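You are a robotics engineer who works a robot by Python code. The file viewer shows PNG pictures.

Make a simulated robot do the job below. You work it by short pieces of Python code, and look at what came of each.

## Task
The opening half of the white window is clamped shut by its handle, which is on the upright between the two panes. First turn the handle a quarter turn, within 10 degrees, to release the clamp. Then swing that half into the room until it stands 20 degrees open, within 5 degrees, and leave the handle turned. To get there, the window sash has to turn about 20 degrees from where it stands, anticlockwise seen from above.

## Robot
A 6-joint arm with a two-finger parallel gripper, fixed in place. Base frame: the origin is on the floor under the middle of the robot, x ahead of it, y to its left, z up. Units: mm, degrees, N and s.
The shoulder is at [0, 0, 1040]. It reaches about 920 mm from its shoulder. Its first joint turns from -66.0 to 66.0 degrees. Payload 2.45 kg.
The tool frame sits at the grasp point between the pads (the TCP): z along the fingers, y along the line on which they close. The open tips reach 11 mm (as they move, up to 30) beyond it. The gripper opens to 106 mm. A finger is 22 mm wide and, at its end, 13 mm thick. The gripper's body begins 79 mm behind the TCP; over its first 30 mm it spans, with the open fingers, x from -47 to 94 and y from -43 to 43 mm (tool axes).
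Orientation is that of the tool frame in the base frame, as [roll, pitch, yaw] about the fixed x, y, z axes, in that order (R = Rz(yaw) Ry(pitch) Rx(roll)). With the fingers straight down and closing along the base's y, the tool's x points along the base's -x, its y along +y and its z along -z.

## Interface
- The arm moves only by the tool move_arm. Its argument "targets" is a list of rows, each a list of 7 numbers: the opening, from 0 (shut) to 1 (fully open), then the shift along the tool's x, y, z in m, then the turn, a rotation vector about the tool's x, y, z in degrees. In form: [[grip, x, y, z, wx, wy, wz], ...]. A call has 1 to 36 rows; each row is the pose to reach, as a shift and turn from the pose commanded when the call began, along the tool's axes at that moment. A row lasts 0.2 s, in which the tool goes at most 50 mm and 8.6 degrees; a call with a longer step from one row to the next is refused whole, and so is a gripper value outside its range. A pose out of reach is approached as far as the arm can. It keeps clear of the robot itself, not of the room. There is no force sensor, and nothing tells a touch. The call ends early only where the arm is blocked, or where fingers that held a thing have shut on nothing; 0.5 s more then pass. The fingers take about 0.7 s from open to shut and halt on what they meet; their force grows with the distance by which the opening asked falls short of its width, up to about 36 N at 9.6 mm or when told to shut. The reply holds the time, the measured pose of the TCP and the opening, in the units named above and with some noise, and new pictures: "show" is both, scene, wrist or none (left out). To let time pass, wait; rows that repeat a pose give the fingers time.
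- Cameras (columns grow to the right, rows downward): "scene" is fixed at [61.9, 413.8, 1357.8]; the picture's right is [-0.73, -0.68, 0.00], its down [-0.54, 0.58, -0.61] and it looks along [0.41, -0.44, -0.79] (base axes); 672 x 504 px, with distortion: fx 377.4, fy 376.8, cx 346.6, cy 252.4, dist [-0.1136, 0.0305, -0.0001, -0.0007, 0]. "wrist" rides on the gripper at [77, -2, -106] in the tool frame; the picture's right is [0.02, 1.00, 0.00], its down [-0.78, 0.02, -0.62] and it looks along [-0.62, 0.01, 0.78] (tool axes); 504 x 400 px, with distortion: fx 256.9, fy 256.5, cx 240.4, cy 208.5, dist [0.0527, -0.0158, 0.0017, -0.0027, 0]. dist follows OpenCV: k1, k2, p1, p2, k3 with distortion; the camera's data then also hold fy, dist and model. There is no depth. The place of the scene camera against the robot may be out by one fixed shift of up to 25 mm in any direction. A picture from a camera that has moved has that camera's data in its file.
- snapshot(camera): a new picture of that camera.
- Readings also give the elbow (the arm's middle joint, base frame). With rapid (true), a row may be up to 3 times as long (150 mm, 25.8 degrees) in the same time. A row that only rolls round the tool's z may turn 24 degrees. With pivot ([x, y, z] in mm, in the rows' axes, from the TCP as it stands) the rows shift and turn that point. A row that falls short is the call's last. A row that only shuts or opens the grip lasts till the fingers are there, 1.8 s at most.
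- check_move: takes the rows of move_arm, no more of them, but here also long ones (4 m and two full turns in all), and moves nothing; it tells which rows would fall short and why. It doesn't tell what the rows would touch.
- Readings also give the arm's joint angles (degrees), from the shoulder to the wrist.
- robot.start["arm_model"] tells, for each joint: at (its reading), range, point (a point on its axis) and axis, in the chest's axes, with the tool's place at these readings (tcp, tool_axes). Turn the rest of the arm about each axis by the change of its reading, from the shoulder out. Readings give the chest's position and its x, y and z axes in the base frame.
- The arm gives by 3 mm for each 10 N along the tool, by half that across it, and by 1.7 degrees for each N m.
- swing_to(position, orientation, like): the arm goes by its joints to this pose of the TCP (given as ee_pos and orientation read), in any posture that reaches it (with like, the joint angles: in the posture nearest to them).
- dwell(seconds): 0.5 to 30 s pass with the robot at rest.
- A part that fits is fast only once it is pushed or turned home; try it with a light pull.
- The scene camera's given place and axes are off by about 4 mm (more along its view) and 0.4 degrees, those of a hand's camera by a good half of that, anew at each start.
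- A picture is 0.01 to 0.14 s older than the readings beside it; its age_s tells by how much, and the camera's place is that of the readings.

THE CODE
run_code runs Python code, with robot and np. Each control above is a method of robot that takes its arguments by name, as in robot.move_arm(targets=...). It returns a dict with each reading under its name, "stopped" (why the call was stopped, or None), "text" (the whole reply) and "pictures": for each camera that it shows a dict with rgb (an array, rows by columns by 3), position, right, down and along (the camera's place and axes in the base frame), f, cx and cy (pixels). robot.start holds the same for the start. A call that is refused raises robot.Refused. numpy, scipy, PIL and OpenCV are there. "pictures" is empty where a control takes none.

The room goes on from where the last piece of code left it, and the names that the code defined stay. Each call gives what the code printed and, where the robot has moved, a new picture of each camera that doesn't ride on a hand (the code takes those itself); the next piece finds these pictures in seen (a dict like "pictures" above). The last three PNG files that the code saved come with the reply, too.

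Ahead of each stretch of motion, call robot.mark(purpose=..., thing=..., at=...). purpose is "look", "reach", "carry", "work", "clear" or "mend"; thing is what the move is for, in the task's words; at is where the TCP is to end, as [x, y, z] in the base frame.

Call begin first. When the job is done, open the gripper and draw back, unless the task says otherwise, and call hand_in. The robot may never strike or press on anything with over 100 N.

Request:
begin()

```text
The code runs in /workdir/runs/start0.
time: 0.0
ee_pos: [250.4, 295.3, 1064.0]
orientation: [179.8, 0.1, 180.0]
opening: 106.0
joint angles: [-49.5, 1.2, 0.0, 102.5, 0.0, 89.9, 49.6]
elbow: [6.9, 2.4, 1354.2]
chest position: [0.1, 0.4, 1039.9]
chest axes: [[1.0, -0.0002, 0.0], [0.0002, 1.0, 0.0], [0.0, 0.0, 1.0]]
at 0 s; pictures: scene
```

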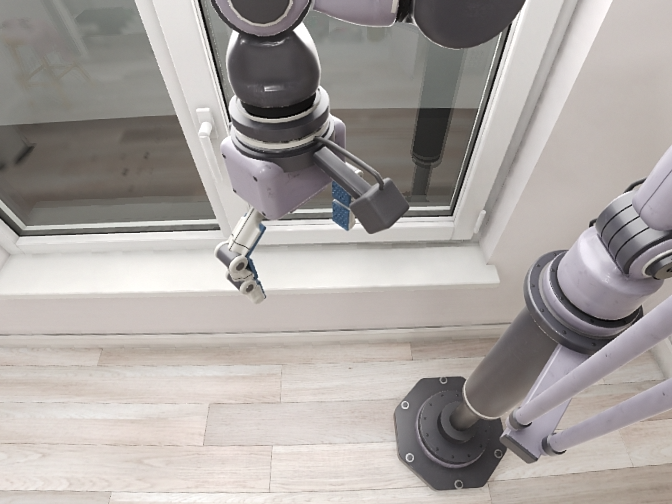

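```python
import json
from PIL import Image
s=robot.start
for k,v in s.items():
    if k!='pictures': print(k, v)
for c,p in s['pictures'].items():
    print(c,{k:v for k,v in p.items() if k!='rgb'})
r=robot.snapshot(camera='wrist')
print(r.keys())
w0=r['pictures']['wrist']
print({k:v for k,v in w0.items() if k!='rgb'})
Image.fromarray(w0['rgb']).resize((1008,800),Image.LANCZOS).save('w0.png')
r=robot.snapshot(camera='scene')
s0=r['pictures']['scene']
Image.fromarray(s0['rgb']).resize((1344,1008),Image.LANCZOS).save('s0.png')
```

```text
stopped None
text time: 0.0
ee_pos: [250.4, 295.3, 1064.0]
orientation: [179.8, 0.1, 180.0]
opening: 106.0
joint angles: [-49.5, 1.2, 0.0, 102.5, 0.0, 89.9, 49.6]
elbow: [6.9, 2.4, 1354.2]
chest position: [0.1, 0.4, 1039.9]
chest axes: [[1.0, -0.0002, 0.0], [0.0002, 1.0, 0.0], [0.0, 0.0, 1.0]]
time 0.0
ee_pos [250.4, 295.3, 1064.0]
orientation [179.8, 0.1, 180.0]
opening 106.0
joint angles [-49.5, 1.2, 0.0, 102.5, 0.0, 89.9, 49.6]
elbow [6.9, 2.4, 1354.2]
chest position [0.1, 0.4, 1039.9]
chest axes [[1.0, -0.0002, 0.0], [0.0002, 1.0, 0.0], [0.0, 0.0, 1.0]]
arm_model {'at': [-49.55, 1.21, 0.0, 102.49, -0.03, 89.87, 49.57], 'range': [[-64.0, 64.0], [-52.0, 84.0], [0.0, 0.0], [28.0, 167.0], [-164.0, 164.0], [-115.0, 115.0], [-172.0, 172.0]], 'point': [[0.0, 0.0, -115.0], [0.0, 0.0, 0.0], [1.3, 1.5, 93.6], [4.3, 5.0, 311.9], [186.7, 219.0, 249.7], [251.6, 295.1, 249.7], [251.7, 295.2, 185.7]], 'axis': [[0.0, 0.0, -1.0], [0.0, 0.0, 0.0], [0.0, 0.0, 0.0], [0.0, 0.0, 0.0], [0.6488, 0.761, 0.0], [-0.761, 0.6488, -0.0006], [0.0019, 0.0013, -1.0]], 'slides': [False, False, False, False, False, False, False], 'tcp': [252.0, 295.4, 23.7], 'tool_axes': [[-1.0, 0.0004, -0.0019], [0.0004, 1.0, 0.0013], [0.0019, 0.0013, -1.0]]}
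scene {'position': array([  61.9,  413.8, 1357.8]), 'right': array([-0.7309, -0.6824,  0.    ]), 'down': array([-0.542 ,  0.5805, -0.6077]), 'along': array([ 0.4148, -0.4442, -0.7941]), 'f': 377.4, 'cx': 346.6, 'cy': 252.4, 'fy': 376.8, 'dist': array([-1.136e-01,  3.050e-02, -1.000e-04, -7.000e-04,  0.000e+00]), 'model': 'radial', 'age_s': 0.11}
wrist {'position': array([ 174.4,  294. , 1169.4]), 'right': array([-0.0218,  0.9998,  0.0011]), 'down': array([0.7814, 0.0163, 0.6239]), 'along': array([ 0.6237,  0.0144, -0.7815]), 'f': 256.9, 'cx': 240.4, 'cy': 208.5, 'fy': 256.5, 'dist': array([ 0.0527, -0.0158,  0.0017, -0.0027,  0.    ]), 'model': 'radial', 'age_s': 0.099}
dict_keys(['stopped', 'text', 'taken', 'pictures'])
{'position': array([ 174.4,  294. , 1169.4]), 'right': array([-0.0218,  0.9998,  0.0011]), 'down': array([0.7814, 0.0163, 0.6239]), 'along': array([ 0.6237,  0.0144, -0.7815]), 'f': 256.9, 'cx': 240.4, 'cy': 208.5, 'fy': 256.5, 'dist': array([ 0.0527, -0.0158,  0.0017, -0.0027,  0.    ]), 'model': 'radial', 'age_s': 0.099}
at 0 s; pictures: w0.png, s0.png
```

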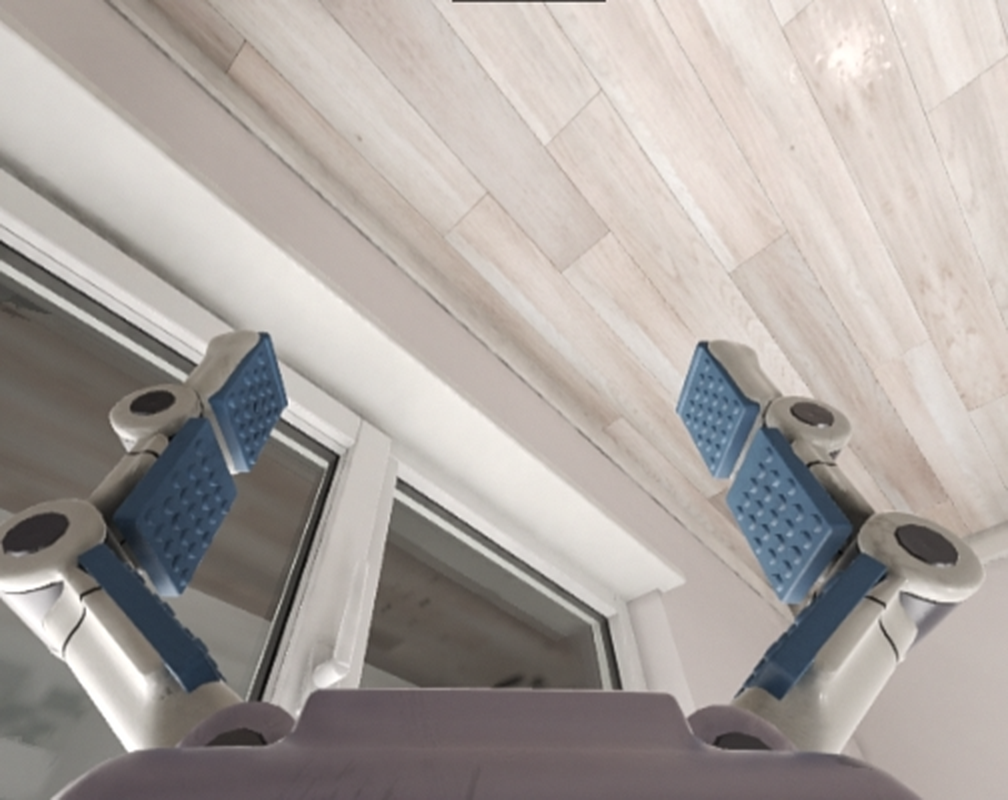

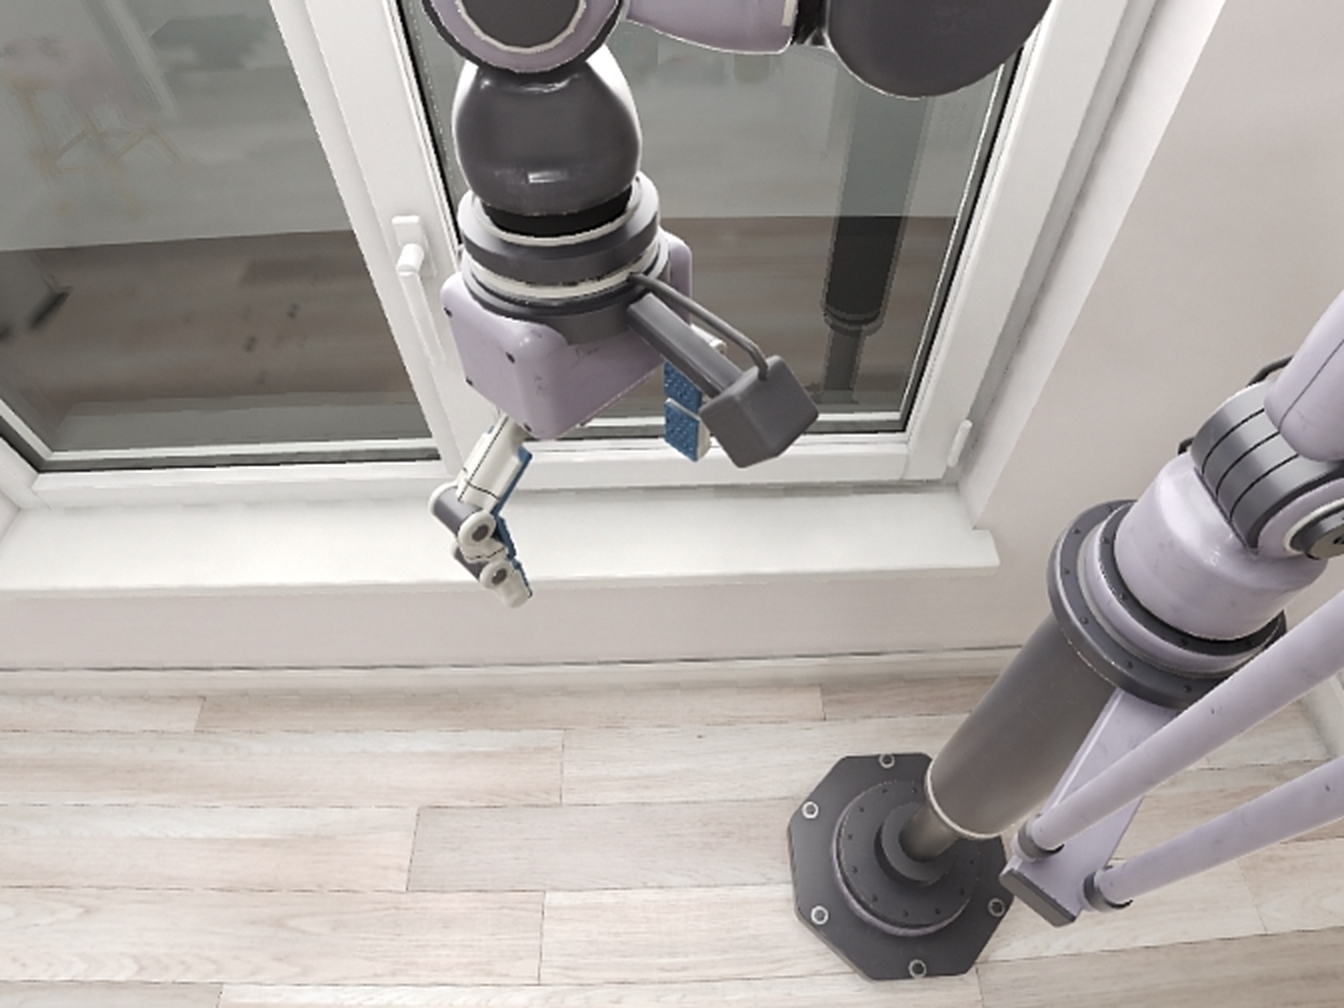

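```python
import cv2
from PIL import ImageDraw
def crop(p,x0,y0,x1,y1,k,name,grid=10,enh=False):
    a=p['rgb'][y0:y1,x0:x1]
    if enh:
        a=a.astype(float); lo,hi=enh; a=np.clip((a-lo)/(hi-lo),0,1)*255; a=a.astype(np.uint8)
    im=Image.fromarray(a).resize(((x1-x0)*k,(y1-y0)*k),Image.BICUBIC)
    d=ImageDraw.Draw(im)
    for x in range((x0//grid+1)*grid,x1,grid):
        X=(x-x0+0.5)*k; d.line([(X,0),(X,6)],fill=(255,0,0)); d.text((X+2,6),str(x),fill=(255,0,0))
    for y in range((y0//grid+1)*grid,y1,grid):
        Y=(y-y0+0.5)*k; d.line([(0,Y),(6,Y)],fill=(255,0,0)); d.text((8,Y-4),str(y),fill=(255,0,0))
    for x in range((x0//grid+1)*grid,x1,grid):
        for y in range((y0//grid+1)*grid,y1,grid):
            X=(x-x0+0.5)*k;Y=(y-y0+0.5)*k; d.ellipse([X-1,Y-1,X+1,Y+1],fill=(255,0,0))
    im.save(name)
def avg(cam,n=8):
    ps=[robot.snapshot(camera=cam)['pictures'][cam] for i in range(n)]
    p=dict(ps[0]); p['rgb']=np.mean([q['rgb'].astype(float) for q in ps],0).round().astype(np.uint8)
    for k in ['position','right','down','along']: p[k]=np.mean([q[k] for q in ps],0)
    return p
s0=avg('scene'); w0=avg('wrist')
crop(s0,170,90,260,200,9,'a.png',enh=(130,255))
crop(w0,130,260,220,360,9,'b.png',enh=(90,230))
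crop(s0,430,180,520,300,8,'c.png',enh=(100,255))
```

```text
at 0 s; pictures: a.png, b.png, c.png
```

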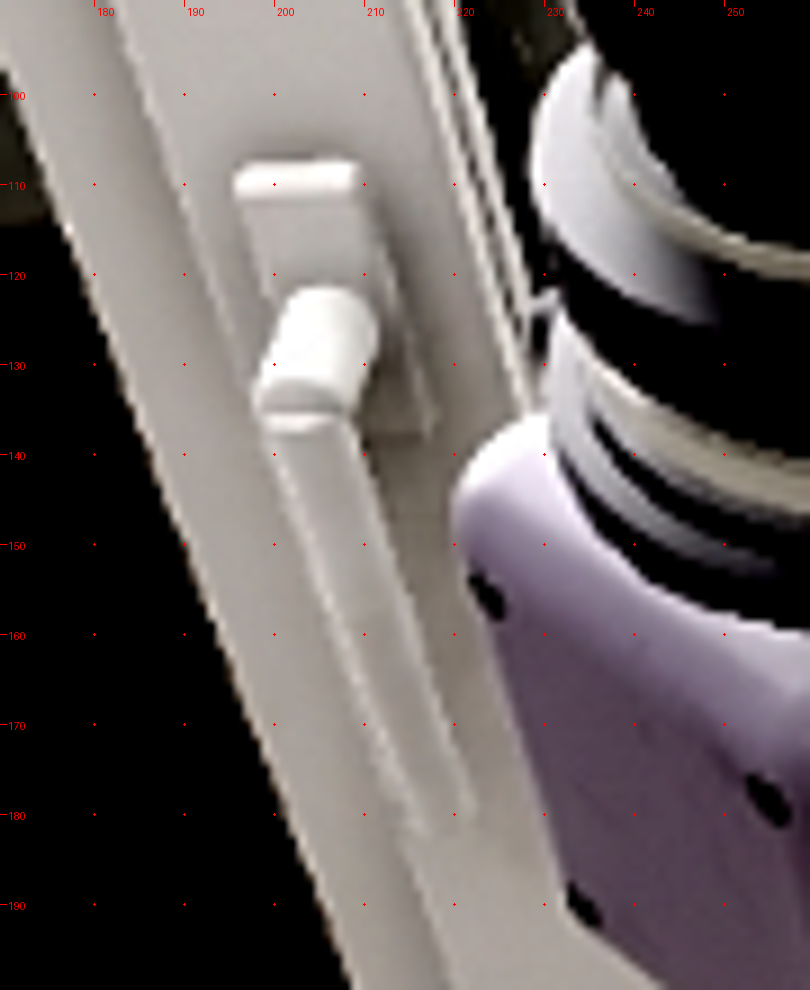

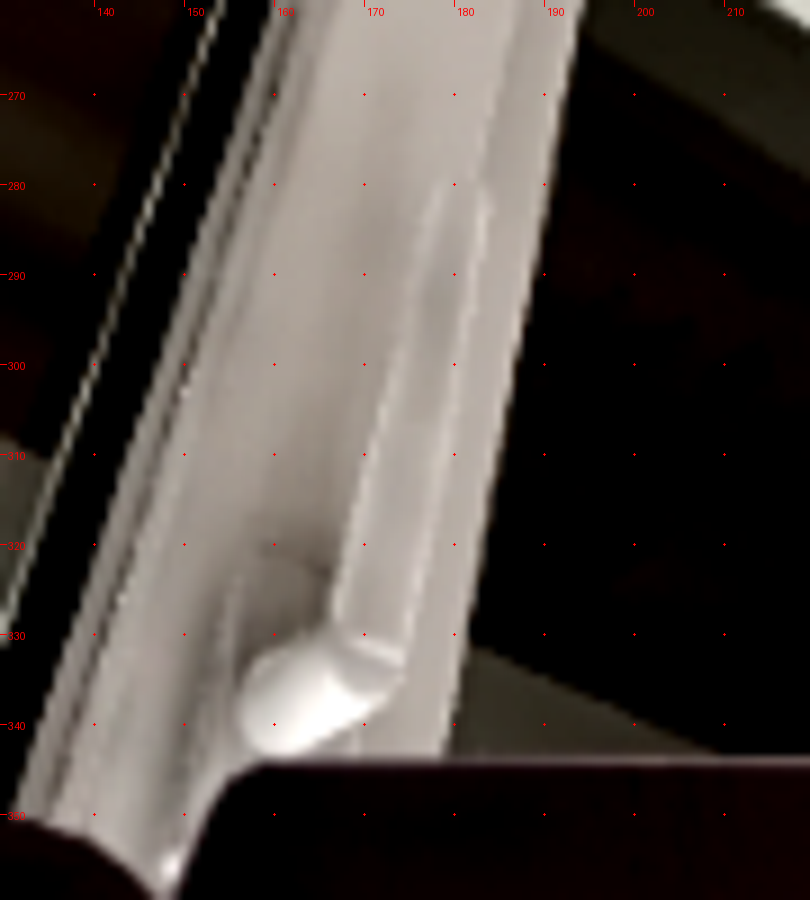

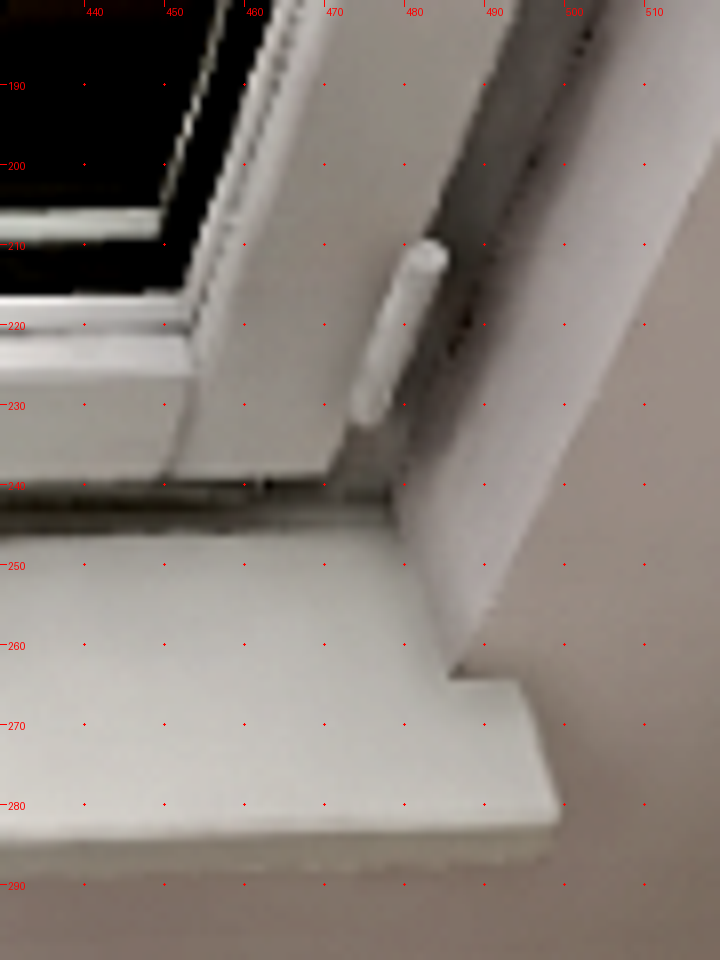

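```python
from scipy.spatial.transform import Rotation as Rot
from scipy.ndimage import map_coordinates, gaussian_filter
np.set_printoptions(precision=2,suppress=True)
def KD(p): return np.array([[p['f'],0,p['cx']],[0,p['fy'],p['cy']],[0,0,1.]]),np.array(p['dist'],float)
def RC(p): return np.array([p['right'],p['down'],p['along']],float)
def ray(p,uv):
    K,D=KD(p)
    n=cv2.undistortPointsIter(np.array(uv,float).reshape(-1,1,2),K,D,None,None,(3,100,1e-9)).reshape(-1,2)
    d=np.c_[n,np.ones(len(n))]@RC(p)
    d/=np.linalg.norm(d,axis=1)[:,None]
    return d if np.ndim(uv)>1 else d[0]
def proj(p,P):
    K,D=KD(p); P=np.array(P,float).reshape(-1,3)
    c=(P-p['position'])@RC(p).T
    return cv2.projectPoints(c,np.zeros(3),np.zeros(3),K,D)[0].reshape(-1,2)
def tri(obs):
    A=np.zeros((3,3));b=np.zeros(3)
    for p,uv in obs:
        d=ray(p,uv);M=np.eye(3)-np.outer(d,d);A+=M;b+=M@p['position']
    X=np.linalg.solve(A,b)
    return X,[np.round(proj(p,X)[0]-uv,1) for p,uv in obs]
print('lever top',tri([(s0,(203.5,136.5)),(w0,(170.5,331.8))]))
print('lever tip',tri([(s0,(219,181.5)),(w0,(181,280))]))
def edge(p,a,b,n=40,w=4,sign=0):
    g=gaussian_filter(p['rgb'].astype(float).mean(2),0.7)
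    a=np.array(a,float);b=np.array(b,float);t=(b-a)/np.linalg.norm(b-a);nn=np.array([-t[1],t[0]])
    out=[]
    ss=np.arange(-w,w+.01,0.1)
    for f in np.linspace(0,1,n):
        c=a+(b-a)*f
        v=np.mean([map_coordinates(g,[c[1]+ss*nn[1]+o*t[1],c[0]+ss*nn[0]+o*t[0]],order=3,mode='nearest') for o in(-1,0,1)],0)
        dv=np.gradient(v); dv=np.abs(dv) if sign==0 else dv*sign
        out.append(c+nn*ss[np.argmax(dv)])
    return np.array(out)
def lplane(p,pts):
    d=ray(p,pts)
    for i in range(3):
        n=np.linalg.svd(d)[2][-1]; e=d@n; d=d[np.abs(e)<=2*e.std()+1e-9]
    return n,e.std()*p['f']
def hdir(n):
    h=np.cross(n,[0,0,1]); 
    if h[0]<0:h=-h
    return np.degrees(np.arctan2(h[1],h[0]))
L={}
for nm,p,a,b,sg in [('sill s',s0,(275,290),(495,282.5),-1),('sill s2',s0,(5,295),(230,291),-1),('gasket s',s0,(25,236),(215,230),1),('sash bottom s',s0,(270,243),(465,239),-1),('floor s',s0,(10,334),(500,323),0),
  ('sill w',w0,(5,14),(335,286),0),('gasket w',w0,(202,240),(303,308),-1),('gasket w2',w0,(2,121),(95,182),-1)]:
    pts=edge(p,a,b,sign=sg,w=4); n,e=lplane(p,pts); L[nm]=(p,n,pts); print(nm,hdir(n),e)
```

```text
lever top (array([664.48, 168.49, 935.45]), [array([-1.6,  3.6]), array([-3.6,  2.9])])
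lever tip (array([652.44, 171.22, 830.83]), [array([-0.6,  3.3]), array([-2.4,  2.5])])
sill s 44.88699164332938 0.1515573583408762
sill s2 45.032819415117764 0.17211640155981844
gasket s 44.88994406318349 0.10654018037532277
sash bottom s 44.91627270387067 0.07866614501715768
floor s 44.998078653082935 0.17600002834706985
sill w 44.939121613756086 0.10973443735793056
gasket w 45.01902607561949 0.03326256928074818
gasket w2 45.03677305510654 0.029064317758044012
at 0 s; pictures: none, as the robot has not moved
```

```python
crop(s0,385,365,515,500,8,'a.png')
crop(s0,205,170,365,310,7,'b.png')
crop(w0,0,155,150,310,6,'c.png')
```

```text
at 0 s; pictures: a.png, b.png, c.png
```

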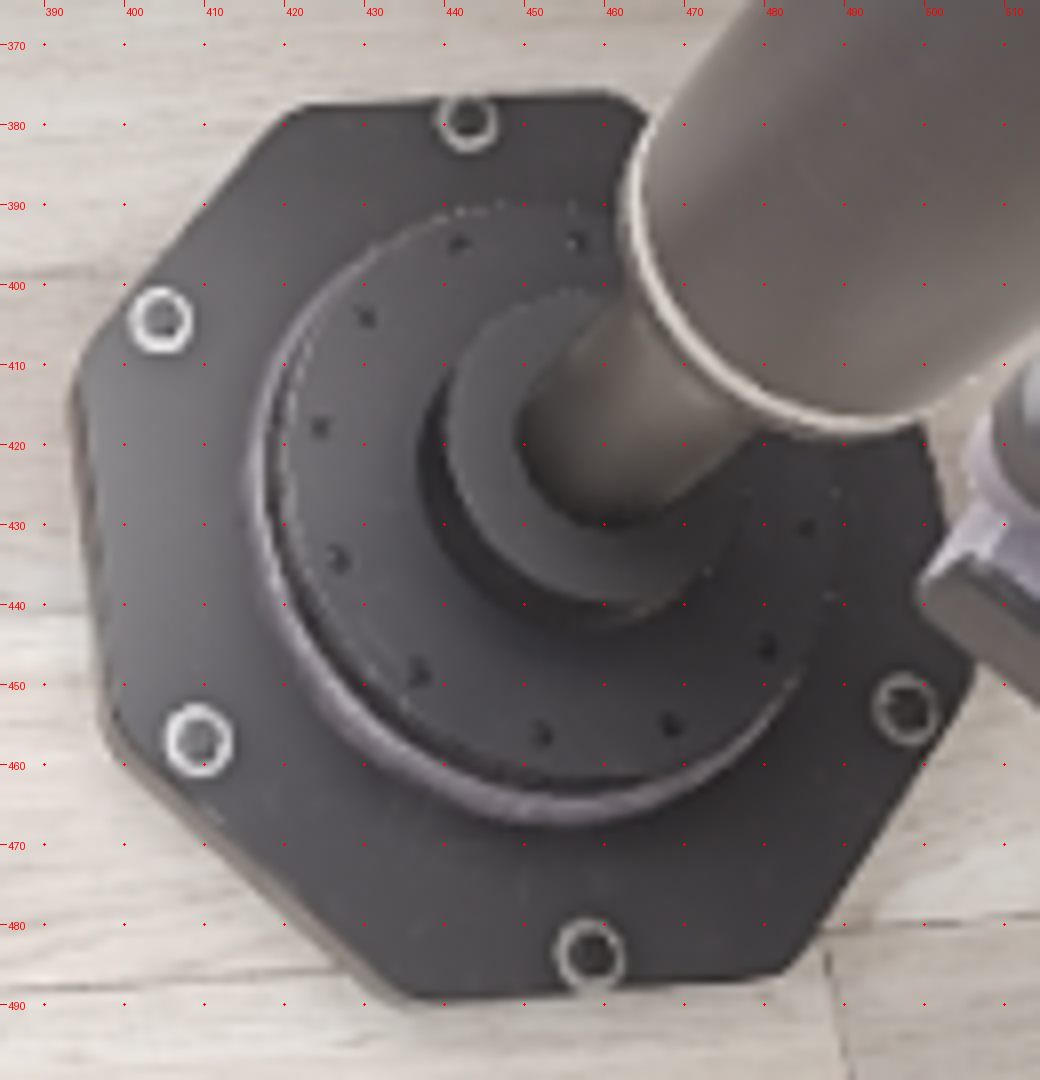

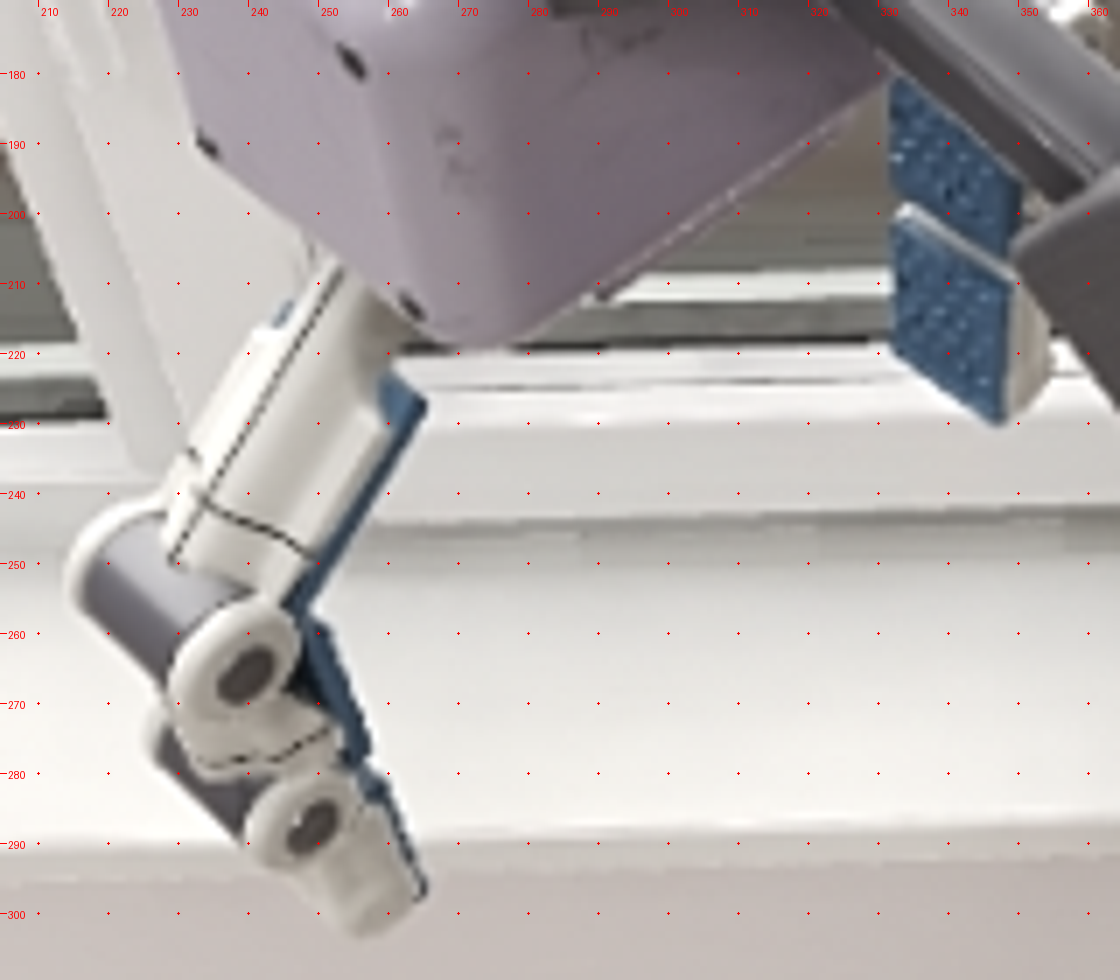

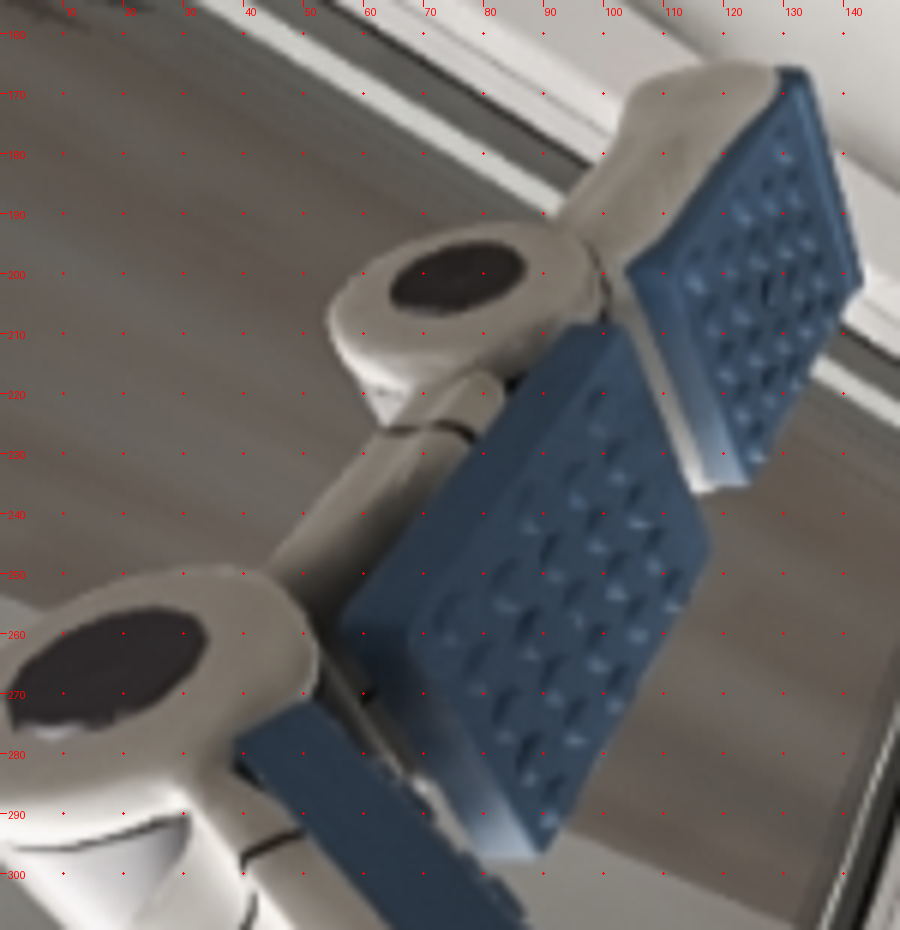

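```python
from scipy.optimize import least_squares
U=np.array([1,1,0])/2**.5; N=np.array([-1,1,0])/2**.5; Z=np.array([0,0,1.])
W=np.array([U,N,Z])
def Rof(r): return Rot.from_euler('xyz',r['orientation'],degrees=True).as_matrix()
def onplane(p,uv,n,c):
    d=ray(p,uv); o=p['position']; return o+d*(c-o@n)/(d@n)
R0=Rof(s);P0=np.array(s['ee_pos'])
wc=[(134,166),(143,202),(124,235.5),(111,200)]; sc=[(347.5,230),(332,219.5),(332,201),(348,211),(265.5,297)]
T=[R0.T@(onplane(w0,uv,R0[:,1],P0@R0[:,1]-53)-P0) for uv in wc]
print(np.array(T))
T.append(T[0]*[1,-1,1])
PW=np.array(T)@R0.T+P0
print(proj(s0,PW)-sc)
pairs=[((203.5,136.5),(170.5,331.8)),((219,181.5),(181,280)),((218.5,229.5),(199,238.5)),((19,236),(304,309))]
bolts=np.array([(443,379.5),(404.5,404.3),(409.3,457),(458.3,483.7),(497.8,453.2)])
def scam(x,p=None):
    q=dict(p or s0); q['position']=np.array([61.9,413.8,1357.8])+x[:3]; Rr=Rot.from_rotvec(x[3:6],degrees=True).as_matrix()
    for k in['right','down','along']: q[k]=Rr@s0[k]
    return q
def res(x):
    q=scam(x); e=[(proj(q,PW)-sc).ravel()/1.5,x[:3]/20,x[3:6]/0.3]
    for a,b in pairs: e.append(np.concatenate([(proj(c,tri([(q,a),(w0,b)])[0])[0]-uv) for c,uv in((q,a),(w0,b))])/1.2)
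    ang=np.radians(x[8]+60*np.arange(5)); B=np.c_[x[6]*np.cos(ang),x[6]*np.sin(ang),np.full(5,x[7])]
    e.append((proj(q,B)-bolts).ravel()/0.5); e.append([(x[7]-25)/12])
    return np.concatenate(e)
f=least_squares(res,[0,0,0,0,0,0,170,25,-60]); print(f.x,f.fun)
xs=f.x; q=scam(xs)
for a,b in pairs: X,e=tri([(q,a),(w0,b)]); print(X,W@X,e)
```

```text
[[ 10.42 -53.     9.43]
 [-11.52 -53.     8.52]
 [ -9.94 -53.   -19.3 ]
 [ 10.57 -53.   -19.36]]
[[-13.6   11.15]
 [-12.97  10.15]
 [-13.35  11.24]
 [-14.66  11.62]
 [-11.99   9.34]]
[  8.76  11.07 -11.17   0.26   0.15  -0.15 166.56  33.71 -46.48] [-0.27  0.46 -0.26 -0.22 -0.03 -0.07 -0.45  0.15  0.79 -0.3   0.44  0.55
 -0.56  0.87  0.5  -0.49  0.15 -0.38  0.31 -0.24  0.04 -0.26  0.14 -0.14
 -0.02 -0.16  0.04 -0.08  0.07  0.32 -0.11  0.24 -0.03 -0.05  0.3   0.35
 -0.02 -0.01 -0.42  0.35  0.14 -0.24  0.73]
[678.16 171.24 922.96] [ 600.62 -358.45  922.96] [array([ 0.2, -0.5]), array([ 0.4, -0.3])]
[691.83 165.71 795.42] [ 606.37 -372.03  795.42] [array([ 0. , -0.3]), array([ 0.2, -0.2])]
[807.82 166.99 543.61] [ 689.3  -453.13  543.61] [array([-0. , -0.2]), array([ 0. , -0.1])]
[1242.47  601.93  545.07] [1304.18 -452.93  545.07] [array([0.1, 0.4]), array([-0.1,  0.3])]
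at 0 s; pictures: none, as the robot has not moved
```

```python
for nn in(-410,-420,-430): print(nn,W@onplane(q,(482.7,211.5),N,nn),W@onplane(q,(470.5,238.7),N,nn),W@onplane(q,(203,107.3),N,nn))
print('sill',[W@onplane(q,(499.5,282),Z,z) for z in(470,490)])
def Rtool(xdir,zdir): return np.array([xdir,np.cross(zdir,xdir),zdir]).T
def rows_from(P,R,poses):
    return [[float(g)]+list(R.T@(p-P)/1000)+list(Rot.from_matrix(R.T@r).as_rotvec(degrees=True)) for g,p,r in poses]
def rot_about(p,r,c,ax,deg):
    M=Rot.from_rotvec(np.array(ax)*deg,degrees=True).as_matrix(); return c+M@(p-c),M@r
hub=W.T@[602,-362,922]; hinge=W.T@[0,-415,922]
for nm,xd in(('cam down',-Z),('cam up',Z)):
    Rg=Rtool(xd,-N); Pg=hub-65*Z
    poses=[(0.6,Pg+110*N,Rg),(0.6,Pg,Rg)]
    for a in(30,60,90): poses.append((0.6,)+rot_about(Pg,Rg,hub,N,a))
    p1,r1=poses[-1][1:]
    for a in(10,20): poses.append((0.6,)+rot_about(p1,r1,hinge,Z,a))
    p2,r2=poses[-1][1:]
    poses.append((0.6,p2-80*r2[:,2],r2))
    print(nm,p2,robot.check_move(targets=rows_from(P0,R0,poses))['text'])
    for g,p,r in poses:
        wcn=p-226*r[:,2]; print(wcn,np.degrees(np.arctan2(wcn[1],wcn[0])),np.linalg.norm(wcn-[0,0,1040]))
```

```text
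-410 [ -30.71 -410.    634.22] [ -27.24 -410.    521.18] [ 604.29 -410.    953.3 ]
-420 [ -36.48 -420.    623.43] [ -32.96 -420.    508.68] [ 608.13 -420.    947.35]
-430 [ -42.25 -430.    612.64] [ -38.68 -430.    496.18] [ 611.98 -430.    941.39]
sill [array([ -97.16, -292.68,  470.  ]), array([ -86.95, -280.29,  490.  ])]
cam down [472.36 215.64 922.  ] would fall short: row 2, 7, 8 (row 2: joint 2 at its end (1 is at the shoulder); short by 86.0 mm and 0.0 degrees; no clear posture reaches the last pose from here; it does with the tool turned by [0.0, 0.0, -15.0] degrees about the base axes)
[444.06 407.29 857.  ] 42.52696835191235 629.7372467942483
[521.84 329.51 857.  ] 32.26980197958075 643.7305336862621
[498.86 306.53 865.71] 31.568971129318342 610.904108427872
[482.04 289.71 889.5 ] 31.005967911313945 582.1888455645898
[475.88 283.55 922.  ] 30.78815705709615 566.3823796694244
[372.92 306.46 922.  ] 39.41340485672295 496.9007339167808
[267.54 311.15 922.  ] 49.30999810573425 426.9807744183844
[195.03 344.96 922.  ] 60.517237455226756 413.4694567954675
cam up [472.36 215.64 922.  ] would fall short: row 1, 2, 3, 4, 5, 6, 7, 8 (row 1: joint 5 at its end (1 is at the shoulder); short by 282.0 mm and 103.0 degrees; no clear posture reaches the last pose from here; it does with the tool turned by [6.0, 14.0, 0.0] degrees about the base axes)
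[444.06 407.29 857.  ] 42.52696835191235 629.7372467942483
[521.84 329.51 857.  ] 32.26980197958075 643.7305336862621
[498.86 306.53 865.71] 31.568971129318342 610.904108427872
[482.04 289.71 889.5 ] 31.005967911313945 582.1888455645898
[475.88 283.55 922.  ] 30.78815705709615 566.3823796694244
[372.92 306.46 922.  ] 39.41340485672295 496.9007339167808
[267.54 311.15 922.  ] 49.30999810573425 426.9807744183844
[195.03 344.96 922.  ] 60.517237455226756 413.4694567954675
at 0 s; pictures: scene
```

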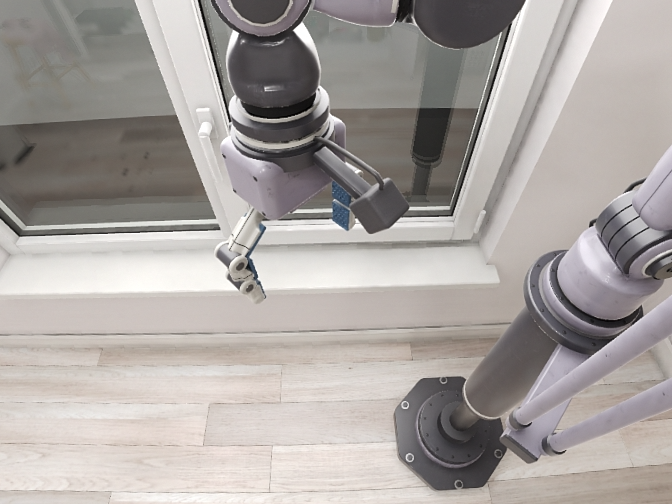

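```python
def ik(p,r):
    wcn=p-226*r[:,2]-[0,0,1040]; az=np.arctan2(wcn[1],wcn[0]); rr=np.hypot(wcn[0],wcn[1])-100; d=np.hypot(rr,wcn[2]); th=np.arctan2(rr,wcn[2])
    q2=th-np.arccos((312**2+d*d-288**2)/(2*312*d)); q4=th+np.arccos((288**2+d*d-312**2)/(2*288*d))
    M=Rot.from_euler('z',-az).as_matrix()@r
    # zero pose: tool z radial, tool x down, tool y left
    M0=np.array([[0,0,1],[0,1,0],[-1,0,0.]])
    e=Rot.from_matrix(M@M0.T).as_euler('XYX',degrees=True)
    return np.r_[np.degrees([-az,q2,0,q4]),e]
print(ik(P0,R0))
hinge=W.T@[-35,-415,922]
for tilt in(15,20):
  for sg in (1,-1):
    t=np.radians(tilt); zd=-N*np.cos(t)-Z*np.sin(t); xd=-Z*np.cos(t)+N*np.sin(t)
    Rg=Rtool(xd,zd); Pg=hub-65*Z-14*zd
    poses=[(0.6,Pg-100*zd,Rg),(0.6,Pg,Rg)]
    for a in(30,60,90): poses.append((0.6,)+rot_about(Pg,Rg,hub,N,a*sg))
    p1,r1=poses[-1][1:]
    for a in(10,20): poses.append((0.6,)+rot_about(p1,r1,hinge,Z,a))
    p2,r2=poses[-1][1:]
    poses.append((0.6,p2-80*r2[:,2],r2))
    print(tilt,sg,W@p1,p2,robot.check_move(targets=rows_from(P0,R0,poses))['text'])
    for g,p,r in poses: print(ik(p,r))
```

```text
[-49.67   0.93   0.   102.42   0.05  89.78  49.67]
15 1 [ 540.62 -348.48  922.  ] [451.68 231.61 922.  ] every row is in reach
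[-41.81  70.62   0.   133.58 -74.98  86.92  89.17]
[-32.8   76.41   0.   132.41 -74.67  78.22  86.8 ]
[-32.77  76.12   0.   132.71 -77.01  85.52  58.1 ]
[-32.75  75.8    0.   132.89 -82.56  90.81  29.25]
[-32.74  75.52   0.   132.89 -90.    92.74   0.  ]
[-42.41  66.39   0.   147.51 -90.    92.41   0.  ]
[-53.53  60.59   0.   160.35 -90.    93.53   0.  ]
[-63.1   61.35   0.   158.31 -90.   103.1    0.  ]
15 -1 [ 663.38 -348.48  922.  ] [503.56 342.86 922.  ] would fall short: row 5, 6, 7, 8 (row 5: joint 6 at its end (1 is at the shoulder); short by 6.0 mm and 7.0 degrees; another posture of the arm reaches the last pose)
[-41.81  70.62   0.   133.58 -74.98  86.92  89.17]
[-32.8   76.41   0.   132.41 -74.67  78.22  86.8 ]
[-32.83  76.58   0.   132.05 -76.26  70.72 116.25]
[-32.85  76.59   0.   131.75 -81.79  65.01 147.37]
[-32.85  76.44   0.   131.58 -90.    62.85 180.  ]
[-42.55  66.97   0.   146.47 -90.    62.55 180.  ]
[-53.67  60.95   0.   159.35 -90.    63.67 180.  ]
[-62.95  59.23   0.   164.58 -90.    72.95 180.  ]
20 1 [ 541.79 -348.84  922.  ] [452.5  232.51 922.  ] every row is in reach
[-40.96  66.79   0.   131.19 -69.95  86.21  88.62]
[-32.23  73.71   0.   130.86 -69.53  78.01  85.57]
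[-32.4   75.46   0.   129.07 -72.76  87.82  57.76]
[-32.52  77.48   0.   127.94 -80.12  94.94  29.34]
[-32.57  79.17   0.   127.82 -90.    97.57   0.  ]
[-42.23  68.61   0.   143.59 -90.    97.23   0.  ]
[-53.27  62.     0.   156.68 -90.    98.27   0.  ]
[-62.25  63.37   0.   153.55 -90.   107.25   0.  ]
20 -1 [ 662.21 -348.84  922.  ] [503.4  341.65 922.  ] would fall short: row 5, 6, 7, 8 (row 5: joint 6 at its end (1 is at the shoulder); short by 4.0 mm and 6.0 degrees; no clear posture reaches the last pose from here; it does with the tool turned by [1.0, 15.0, 0.0] degrees about the base axes)
[-40.96  66.79   0.   131.19 -69.95  86.21  88.62]
[-32.23  73.71   0.   130.86 -69.53  78.01  85.57]
[-32.05  72.7    0.   132.88 -71.35  67.84 114.31]
[-31.92  72.69   0.   134.62 -78.6   59.92 145.75]
[-31.87  73.62   0.   135.66 -90.    56.87 180.  ]
[-41.41  65.2    0.   149.78 -90.    56.41 180.  ]
[-52.4   59.84   0.   162.56 -90.    57.4  180.  ]
[-61.67  58.08   0.   169.27 -90.    66.67 180.  ]
at 0 s; pictures: scene
```

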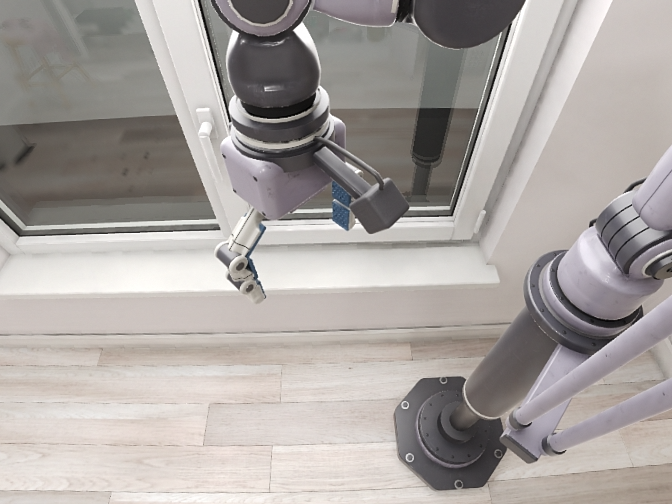

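```python
from scipy.spatial.transform import Slerp
Pc=np.array([251.2,295.3,1063.9]); Rc=np.array(s['arm_model']['tool_axes']).T; Rc=Rot.from_matrix(Rc).as_matrix()
def ease(n,ramp=0.3):
    t=np.linspace(0,1,2001); v=np.minimum(1,np.minimum(t,1-t)/ramp); v=np.sin(v*np.pi/2); c=np.cumsum(v); c/=c[-1]
    return np.interp(np.arange(1,n+1)/n,t,c)
def line(g0,g1,p1,r1,n):
    sl=Slerp([0,1],Rot.from_matrix([Rc,r1]))
    return [(g0+(g1-g0)*f,Pc+(p1-Pc)*f,sl(min(f,1)).as_matrix()) for f in ease(n)]
def go(poses,show='wrist'):
    global Pc,Rc
    r=robot.move_arm(targets=rows_from(Pc,Rc,poses),show=show)
    Pc,Rc=poses[-1][1].copy(),poses[-1][2].copy()
    print(r['text']); print('stopped',r['stopped'])
    print('err (u,n,z)',W@(np.array(r['ee_pos'])-Pc),'rot',W@Rot.from_matrix(Rof(r)@Rc.T).as_rotvec(degrees=True))
    return r
t=np.radians(15); zd=-N*np.cos(t)-Z*np.sin(t); xd=-Z*np.cos(t)+N*np.sin(t)
Rg=Rtool(xd,zd); Pg=hub-65*Z-14*zd; Ppre=Pg-100*zd
poses=line(1,0.55,Ppre,Rg,15)
for g,p,r in poses: print(ik(p,r))
ck=robot.check_move(targets=rows_from(Pc,Rc,poses))['text']; print(ck)
if 'every row' in ck:
    robot.mark(purpose='reach',thing='window handle',at=[float(v) for v in Pg])
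    r=go(poses)
    w1=avg('wrist'); s1=avg('scene')
    crop(w1,0,0,504,400,2,'a.png',grid=50)
```

```text
[-49.61   1.48   0.   102.98  -1.12  89.53  50.2 ]
[-49.55   2.67   0.   104.61  -4.25  88.61  51.82]
[-49.47   4.77   0.   107.33  -9.08  87.36  54.39]
[-49.36   7.87   0.   111.02 -15.08  86.13  57.67]
[-49.18  11.84   0.   115.27 -21.54  85.17  61.24]
[-48.9   16.57   0.   119.7  -28.06  84.55  64.83]
[-48.48  22.03   0.   124.09 -34.59  84.24  68.37]
[-47.9   28.18   0.   128.18 -41.11  84.19  71.83]
[-47.14  34.95   0.   131.7  -47.59  84.35  75.19]
[-46.2   42.24   0.   134.37 -54.01  84.69  78.47]
[-45.09  49.98   0.   135.93 -60.34  85.18  81.68]
[-43.89  57.68   0.   136.16 -66.2   85.77  84.64]
[-42.82  64.35   0.   135.29 -70.9   86.34  87.06]
[-42.07  68.96   0.   134.12 -73.94  86.76  88.63]
[-41.81  70.62   0.   133.58 -74.98  86.92  89.17]
every row is in reach
time: 3.6
ee_pos: [604.5, 247.8, 887.2]
orientation: [-179.7, 74.8, 135.5]
opening: 57.5
joint angles: [-41.7, 70.4, 0.0, 133.4, -74.8, 86.8, 89.0]
elbow: [215.6, 196.0, 1145.2]
joints allow a turn about the tool's z of: [80.0, -260.0]
chest position: [0.1, 0.4, 1039.9]
chest axes: [[1.0, 0.0, 0.0], [0.0, 1.0, 0.0], [0.0, 0.0, 1.0]]
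stopped None
err (u,n,z) [ 0.67 -0.34  0.69] rot [0.2  0.08 0.21]
at 4 s; pictures: scene, a.png
```

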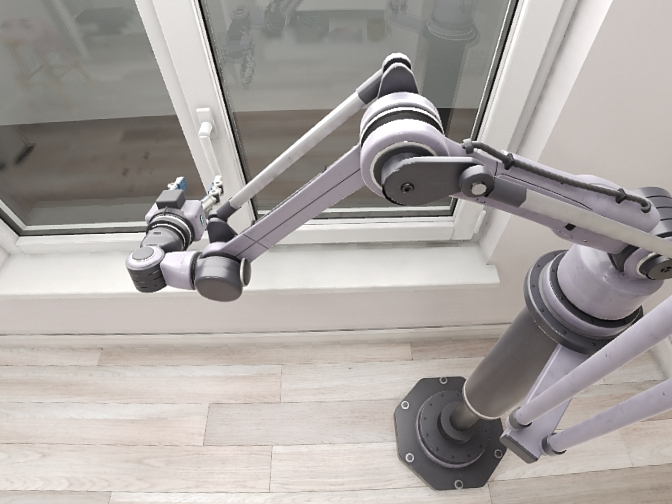

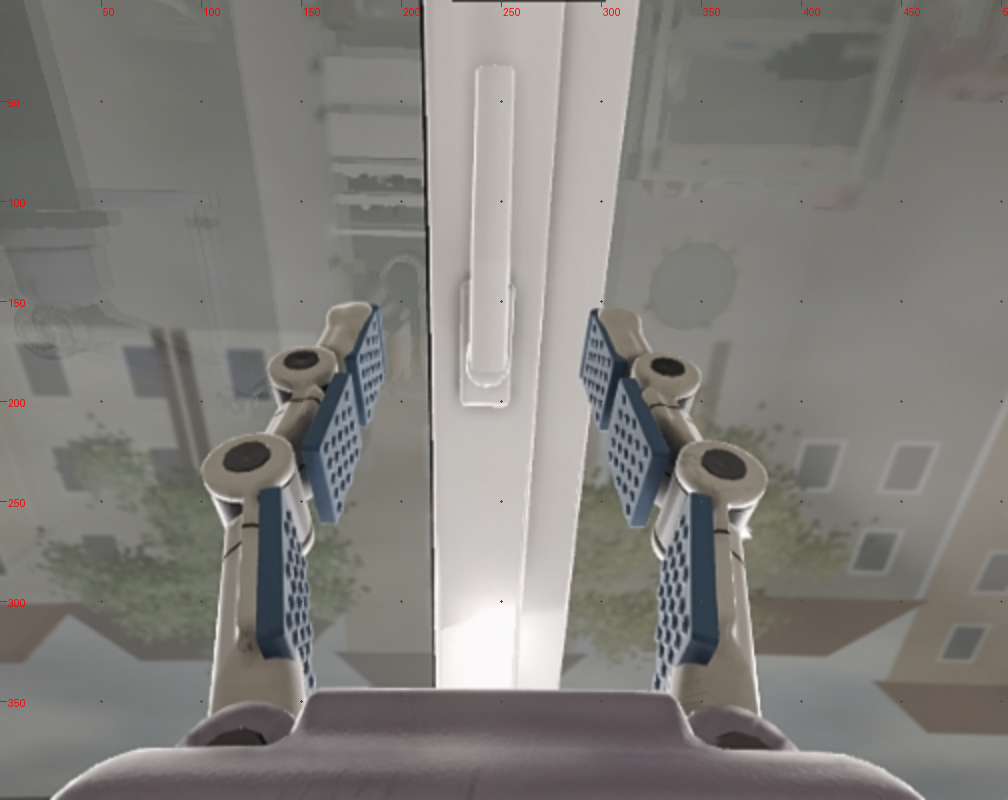

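```python
crop(w1,205,125,285,215,11,'a.png',enh=(130,245))
crop(w1,210,10,290,70,11,'b.png',enh=(130,245))
crop(s1,160,95,240,205,9,'c.png',enh=(130,255))
print({k:v for k,v in w1.items() if k!='rgb'})
```

```text
{'position': array([516.3, 332.8, 842.4]), 'right': array([ 0.7 ,  0.71, -0.02]), 'down': array([-0.27,  0.29,  0.92]), 'along': array([ 0.66, -0.64,  0.39]), 'f': 256.9, 'cx': 240.4, 'cy': 208.5, 'fy': 256.5, 'dist': array([ 0.05, -0.02,  0.  , -0.  ,  0.  ]), 'model': 'radial', 'age_s': 0.12}
at 4 s; pictures: a.png, b.png, c.png
```

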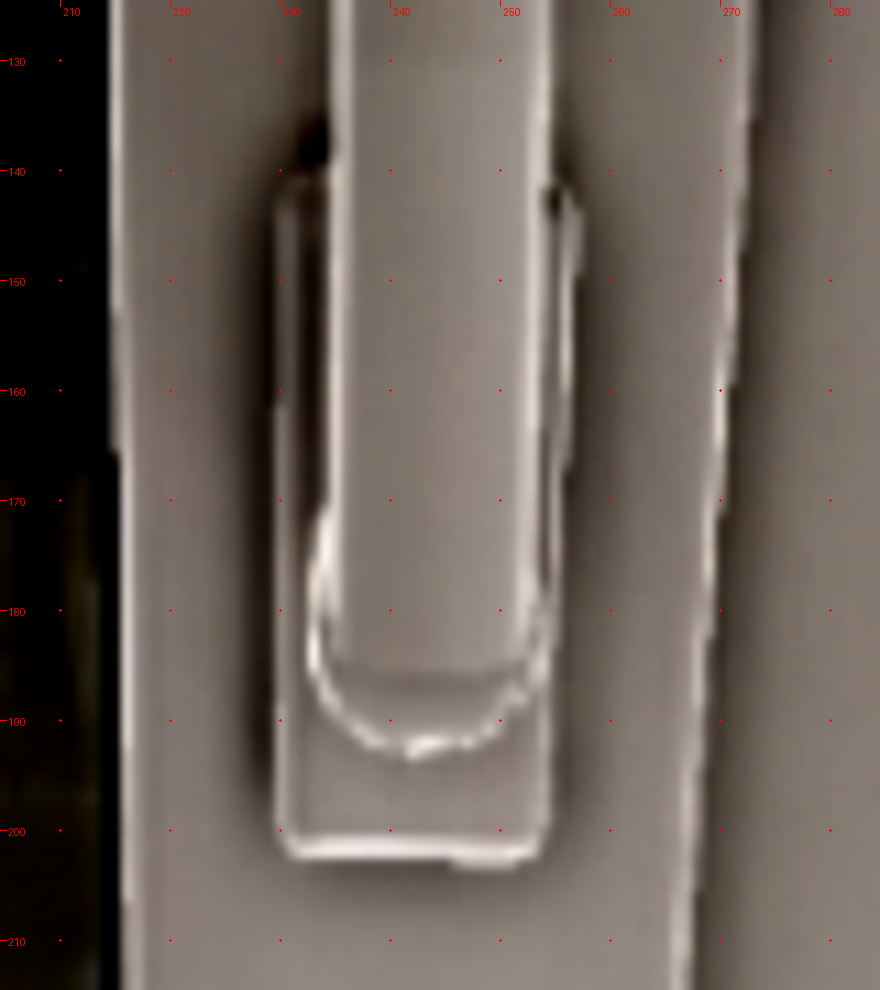

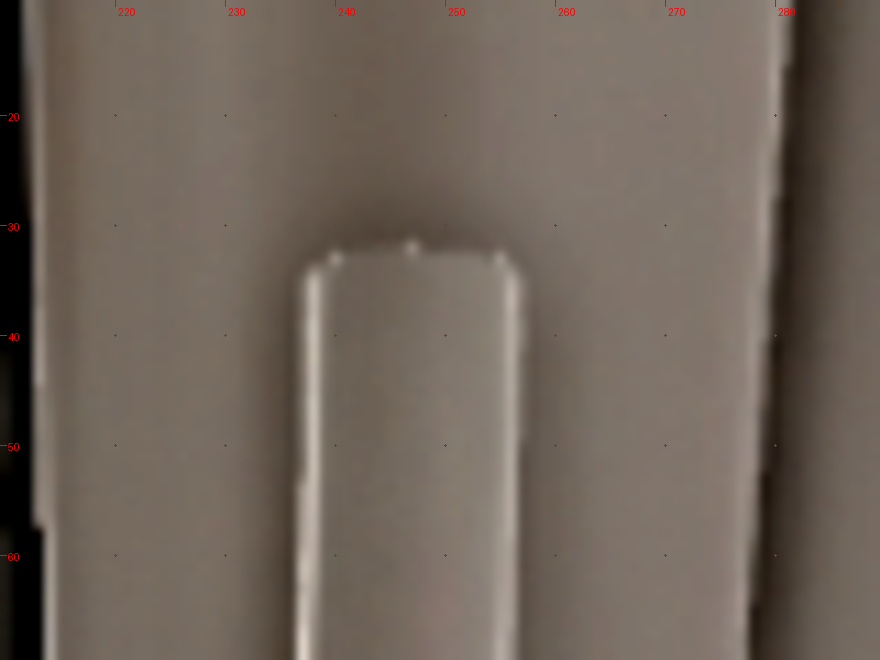

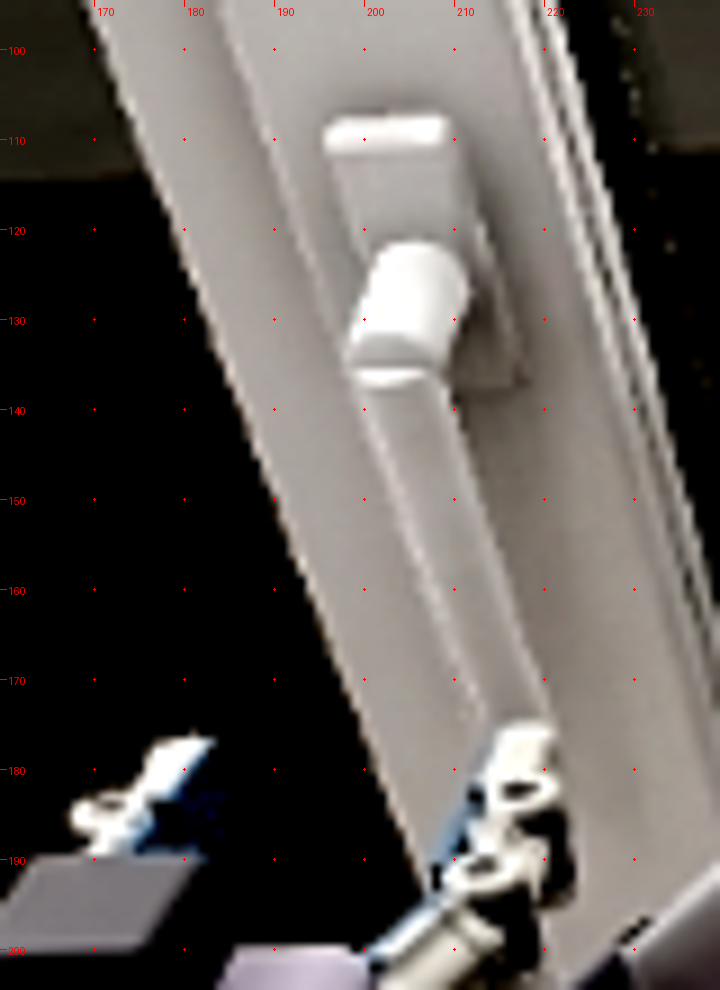

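```python
def T3(nm,obs):
    X,e=tri(obs); print(nm,W@X,e); return W@X
T3('lever top',[(q,(203.5,137)),(w0,(170.5,331.5)),(w1,(243.5,185.5))])
T3('lever top w',[(w0,(170.5,331.5)),(w1,(243.5,185.5))])
T3('lever tip',[(q,(219,181.5)),(w0,(181,280)),(w1,(247,32.5))])
T3('lever tip w',[(w0,(181,280)),(w1,(247,32.5))])
T3('rose top',[(q,(202.7,111)),(w1,(242,202.7))])
T3('hub top',[(q,(203,131.5)),(w0,(168.5,336.5)),(w1,(243,193))])
T3('rose bottom -u corner',[(q,(217.7,137.3)),(w0,(156.5,320.5)),(w1,(230,143))])
for nn in (-360,-365,-370):
    print(nn,'hub c',W@onplane(w1,(243.4,182.3),N,nn),W@onplane(w1,(232.5,182),N,nn),W@onplane(w1,(254.3,182.5),N,nn),W@onplane(w1,(243,193),N,nn))
    print('lever',W@onplane(w1,(237,40),N,nn),W@onplane(w1,(257,40),N,nn),W@onplane(w1,(234.3,160),N,nn),W@onplane(w1,(253.9,160),N,nn))
for nn in(-395,-400,-405):
    print(nn,'rose',W@onplane(w1,(242,202.7),N,nn),W@onplane(w1,(243.4,143),N,nn))
Rm=Rof(r);Pm=np.array(r['ee_pos'])
print([Rm.T@(onplane(w1,uv,Rm[:,1],Pm@Rm[:,1]-28.8)-Pm) for uv in[(189,153),(192.5,184),(183,211),(176,180),(166,261)]])
```

```text
lever top [ 605.14 -365.15  918.22] [array([-0.7, -0.9]), array([ 0.7, -0.4]), array([-1.9, -0.8])]
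lever top w [ 606.08 -367.1   918.97] [array([0.4, 0.5]), array([-1. , -0.7])]
lever tip [ 606.43 -371.83  795.72] [array([-0. , -0.4]), array([ 0.2, -0.1]), array([-0.4, -0.4])]
lever tip w [ 606.63 -372.86  795.63] [array([0. , 0.1]), array([-0.2, -0.2])]
rose top [ 605.39 -401.49  950.84] [array([-0.8, -0.2]), array([-1.2, -0.5])]
hub top [ 604.82 -369.    927.18] [array([-0.9, -0.5]), array([ 0.3, -0.1]), array([-2. , -0.9])]
rose bottom -u corner [ 592.02 -407.48  885.59] [array([ 0.1, -0.6]), array([ 0.6, -0.1]), array([-0.6, -0.4])]
-360 hub c [ 606.66 -360.    914.22] [ 596.49 -360.    914.14] [ 616.86 -360.    914.22] [ 606.56 -360.    924.84]
lever [ 599.07 -360.    803.06] [ 614.09 -360.    802.68] [ 597.92 -360.    893.44] [ 615.59 -360.    893.07]
-365 hub c [ 606.8  -365.    915.78] [ 596.4  -365.    915.69] [ 617.22 -365.    915.78] [ 606.7  -365.    926.63]
lever [ 599.04 -365.    802.2 ] [ 614.39 -365.    801.82] [ 597.87 -365.    894.55] [ 615.91 -365.    894.17]
-370 hub c [ 606.94 -370.    917.34] [ 596.32 -370.    917.25] [ 617.57 -370.    917.33] [ 606.83 -370.    928.42]
lever [ 599.01 -370.    801.35] [ 614.69 -370.    800.95] [ 597.82 -370.    895.66] [ 616.24 -370.    895.27]
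-395 rose [ 606.68 -395.    948.85] [ 606.54 -395.    883.74]
-400 rose [ 606.8  -400.    950.86] [ 606.66 -400.    884.52]
-405 rose [ 606.92 -405.    952.87] [ 606.78 -405.    885.3 ]
[array([ 10.56, -28.8 ,  23.93]), array([ -9.56, -28.8 ,  23.71]), array([ -6.16, -28.8 ,  -6.28]), array([ 14.31, -28.8 ,  -9.95]), array([ -3.05, -28.8 , -40.81])]
at 4 s; pictures: none, as the robot has not moved
```

```python
hub=W.T@[606.3,-374,917.6]
Pg=hub-70*Z-13*zd
robot.mark(purpose='reach',thing='window handle',at=[float(v) for v in Pg])
r=go(line(0.55,0.45,Pg,Rg,7))
w2=avg('wrist'); s2=avg('scene')
crop(w2,0,0,504,400,2,'a.png',grid=50)
crop(w2,200,190,290,320,8,'b.png',enh=(110,245))
crop(w2,205,20,295,100,8,'c.png',enh=(110,245))
```

```text
time: 5.6
ee_pos: [684.1, 172.5, 851.6]
orientation: [-179.4, 74.9, 135.5]
opening: 46.7
joint angles: [-31.7, 79.2, 0.0, 130.9, -74.5, 77.3, 86.3]
elbow: [262.9, 159.6, 1099.0]
joints allow a turn about the tool's z of: [80.0, -250.0]
chest position: [0.1, 0.4, 1039.9]
chest axes: [[1.0, 0.0, 0.0], [0.0, 1.0, 0.0], [0.0, 0.0, 1.0]]
stopped None
err (u,n,z) [-0.59 -0.31  0.64] rot [ 0.1   0.16 -0.08]
at 6 s; pictures: scene, a.png, b.png, c.png
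```

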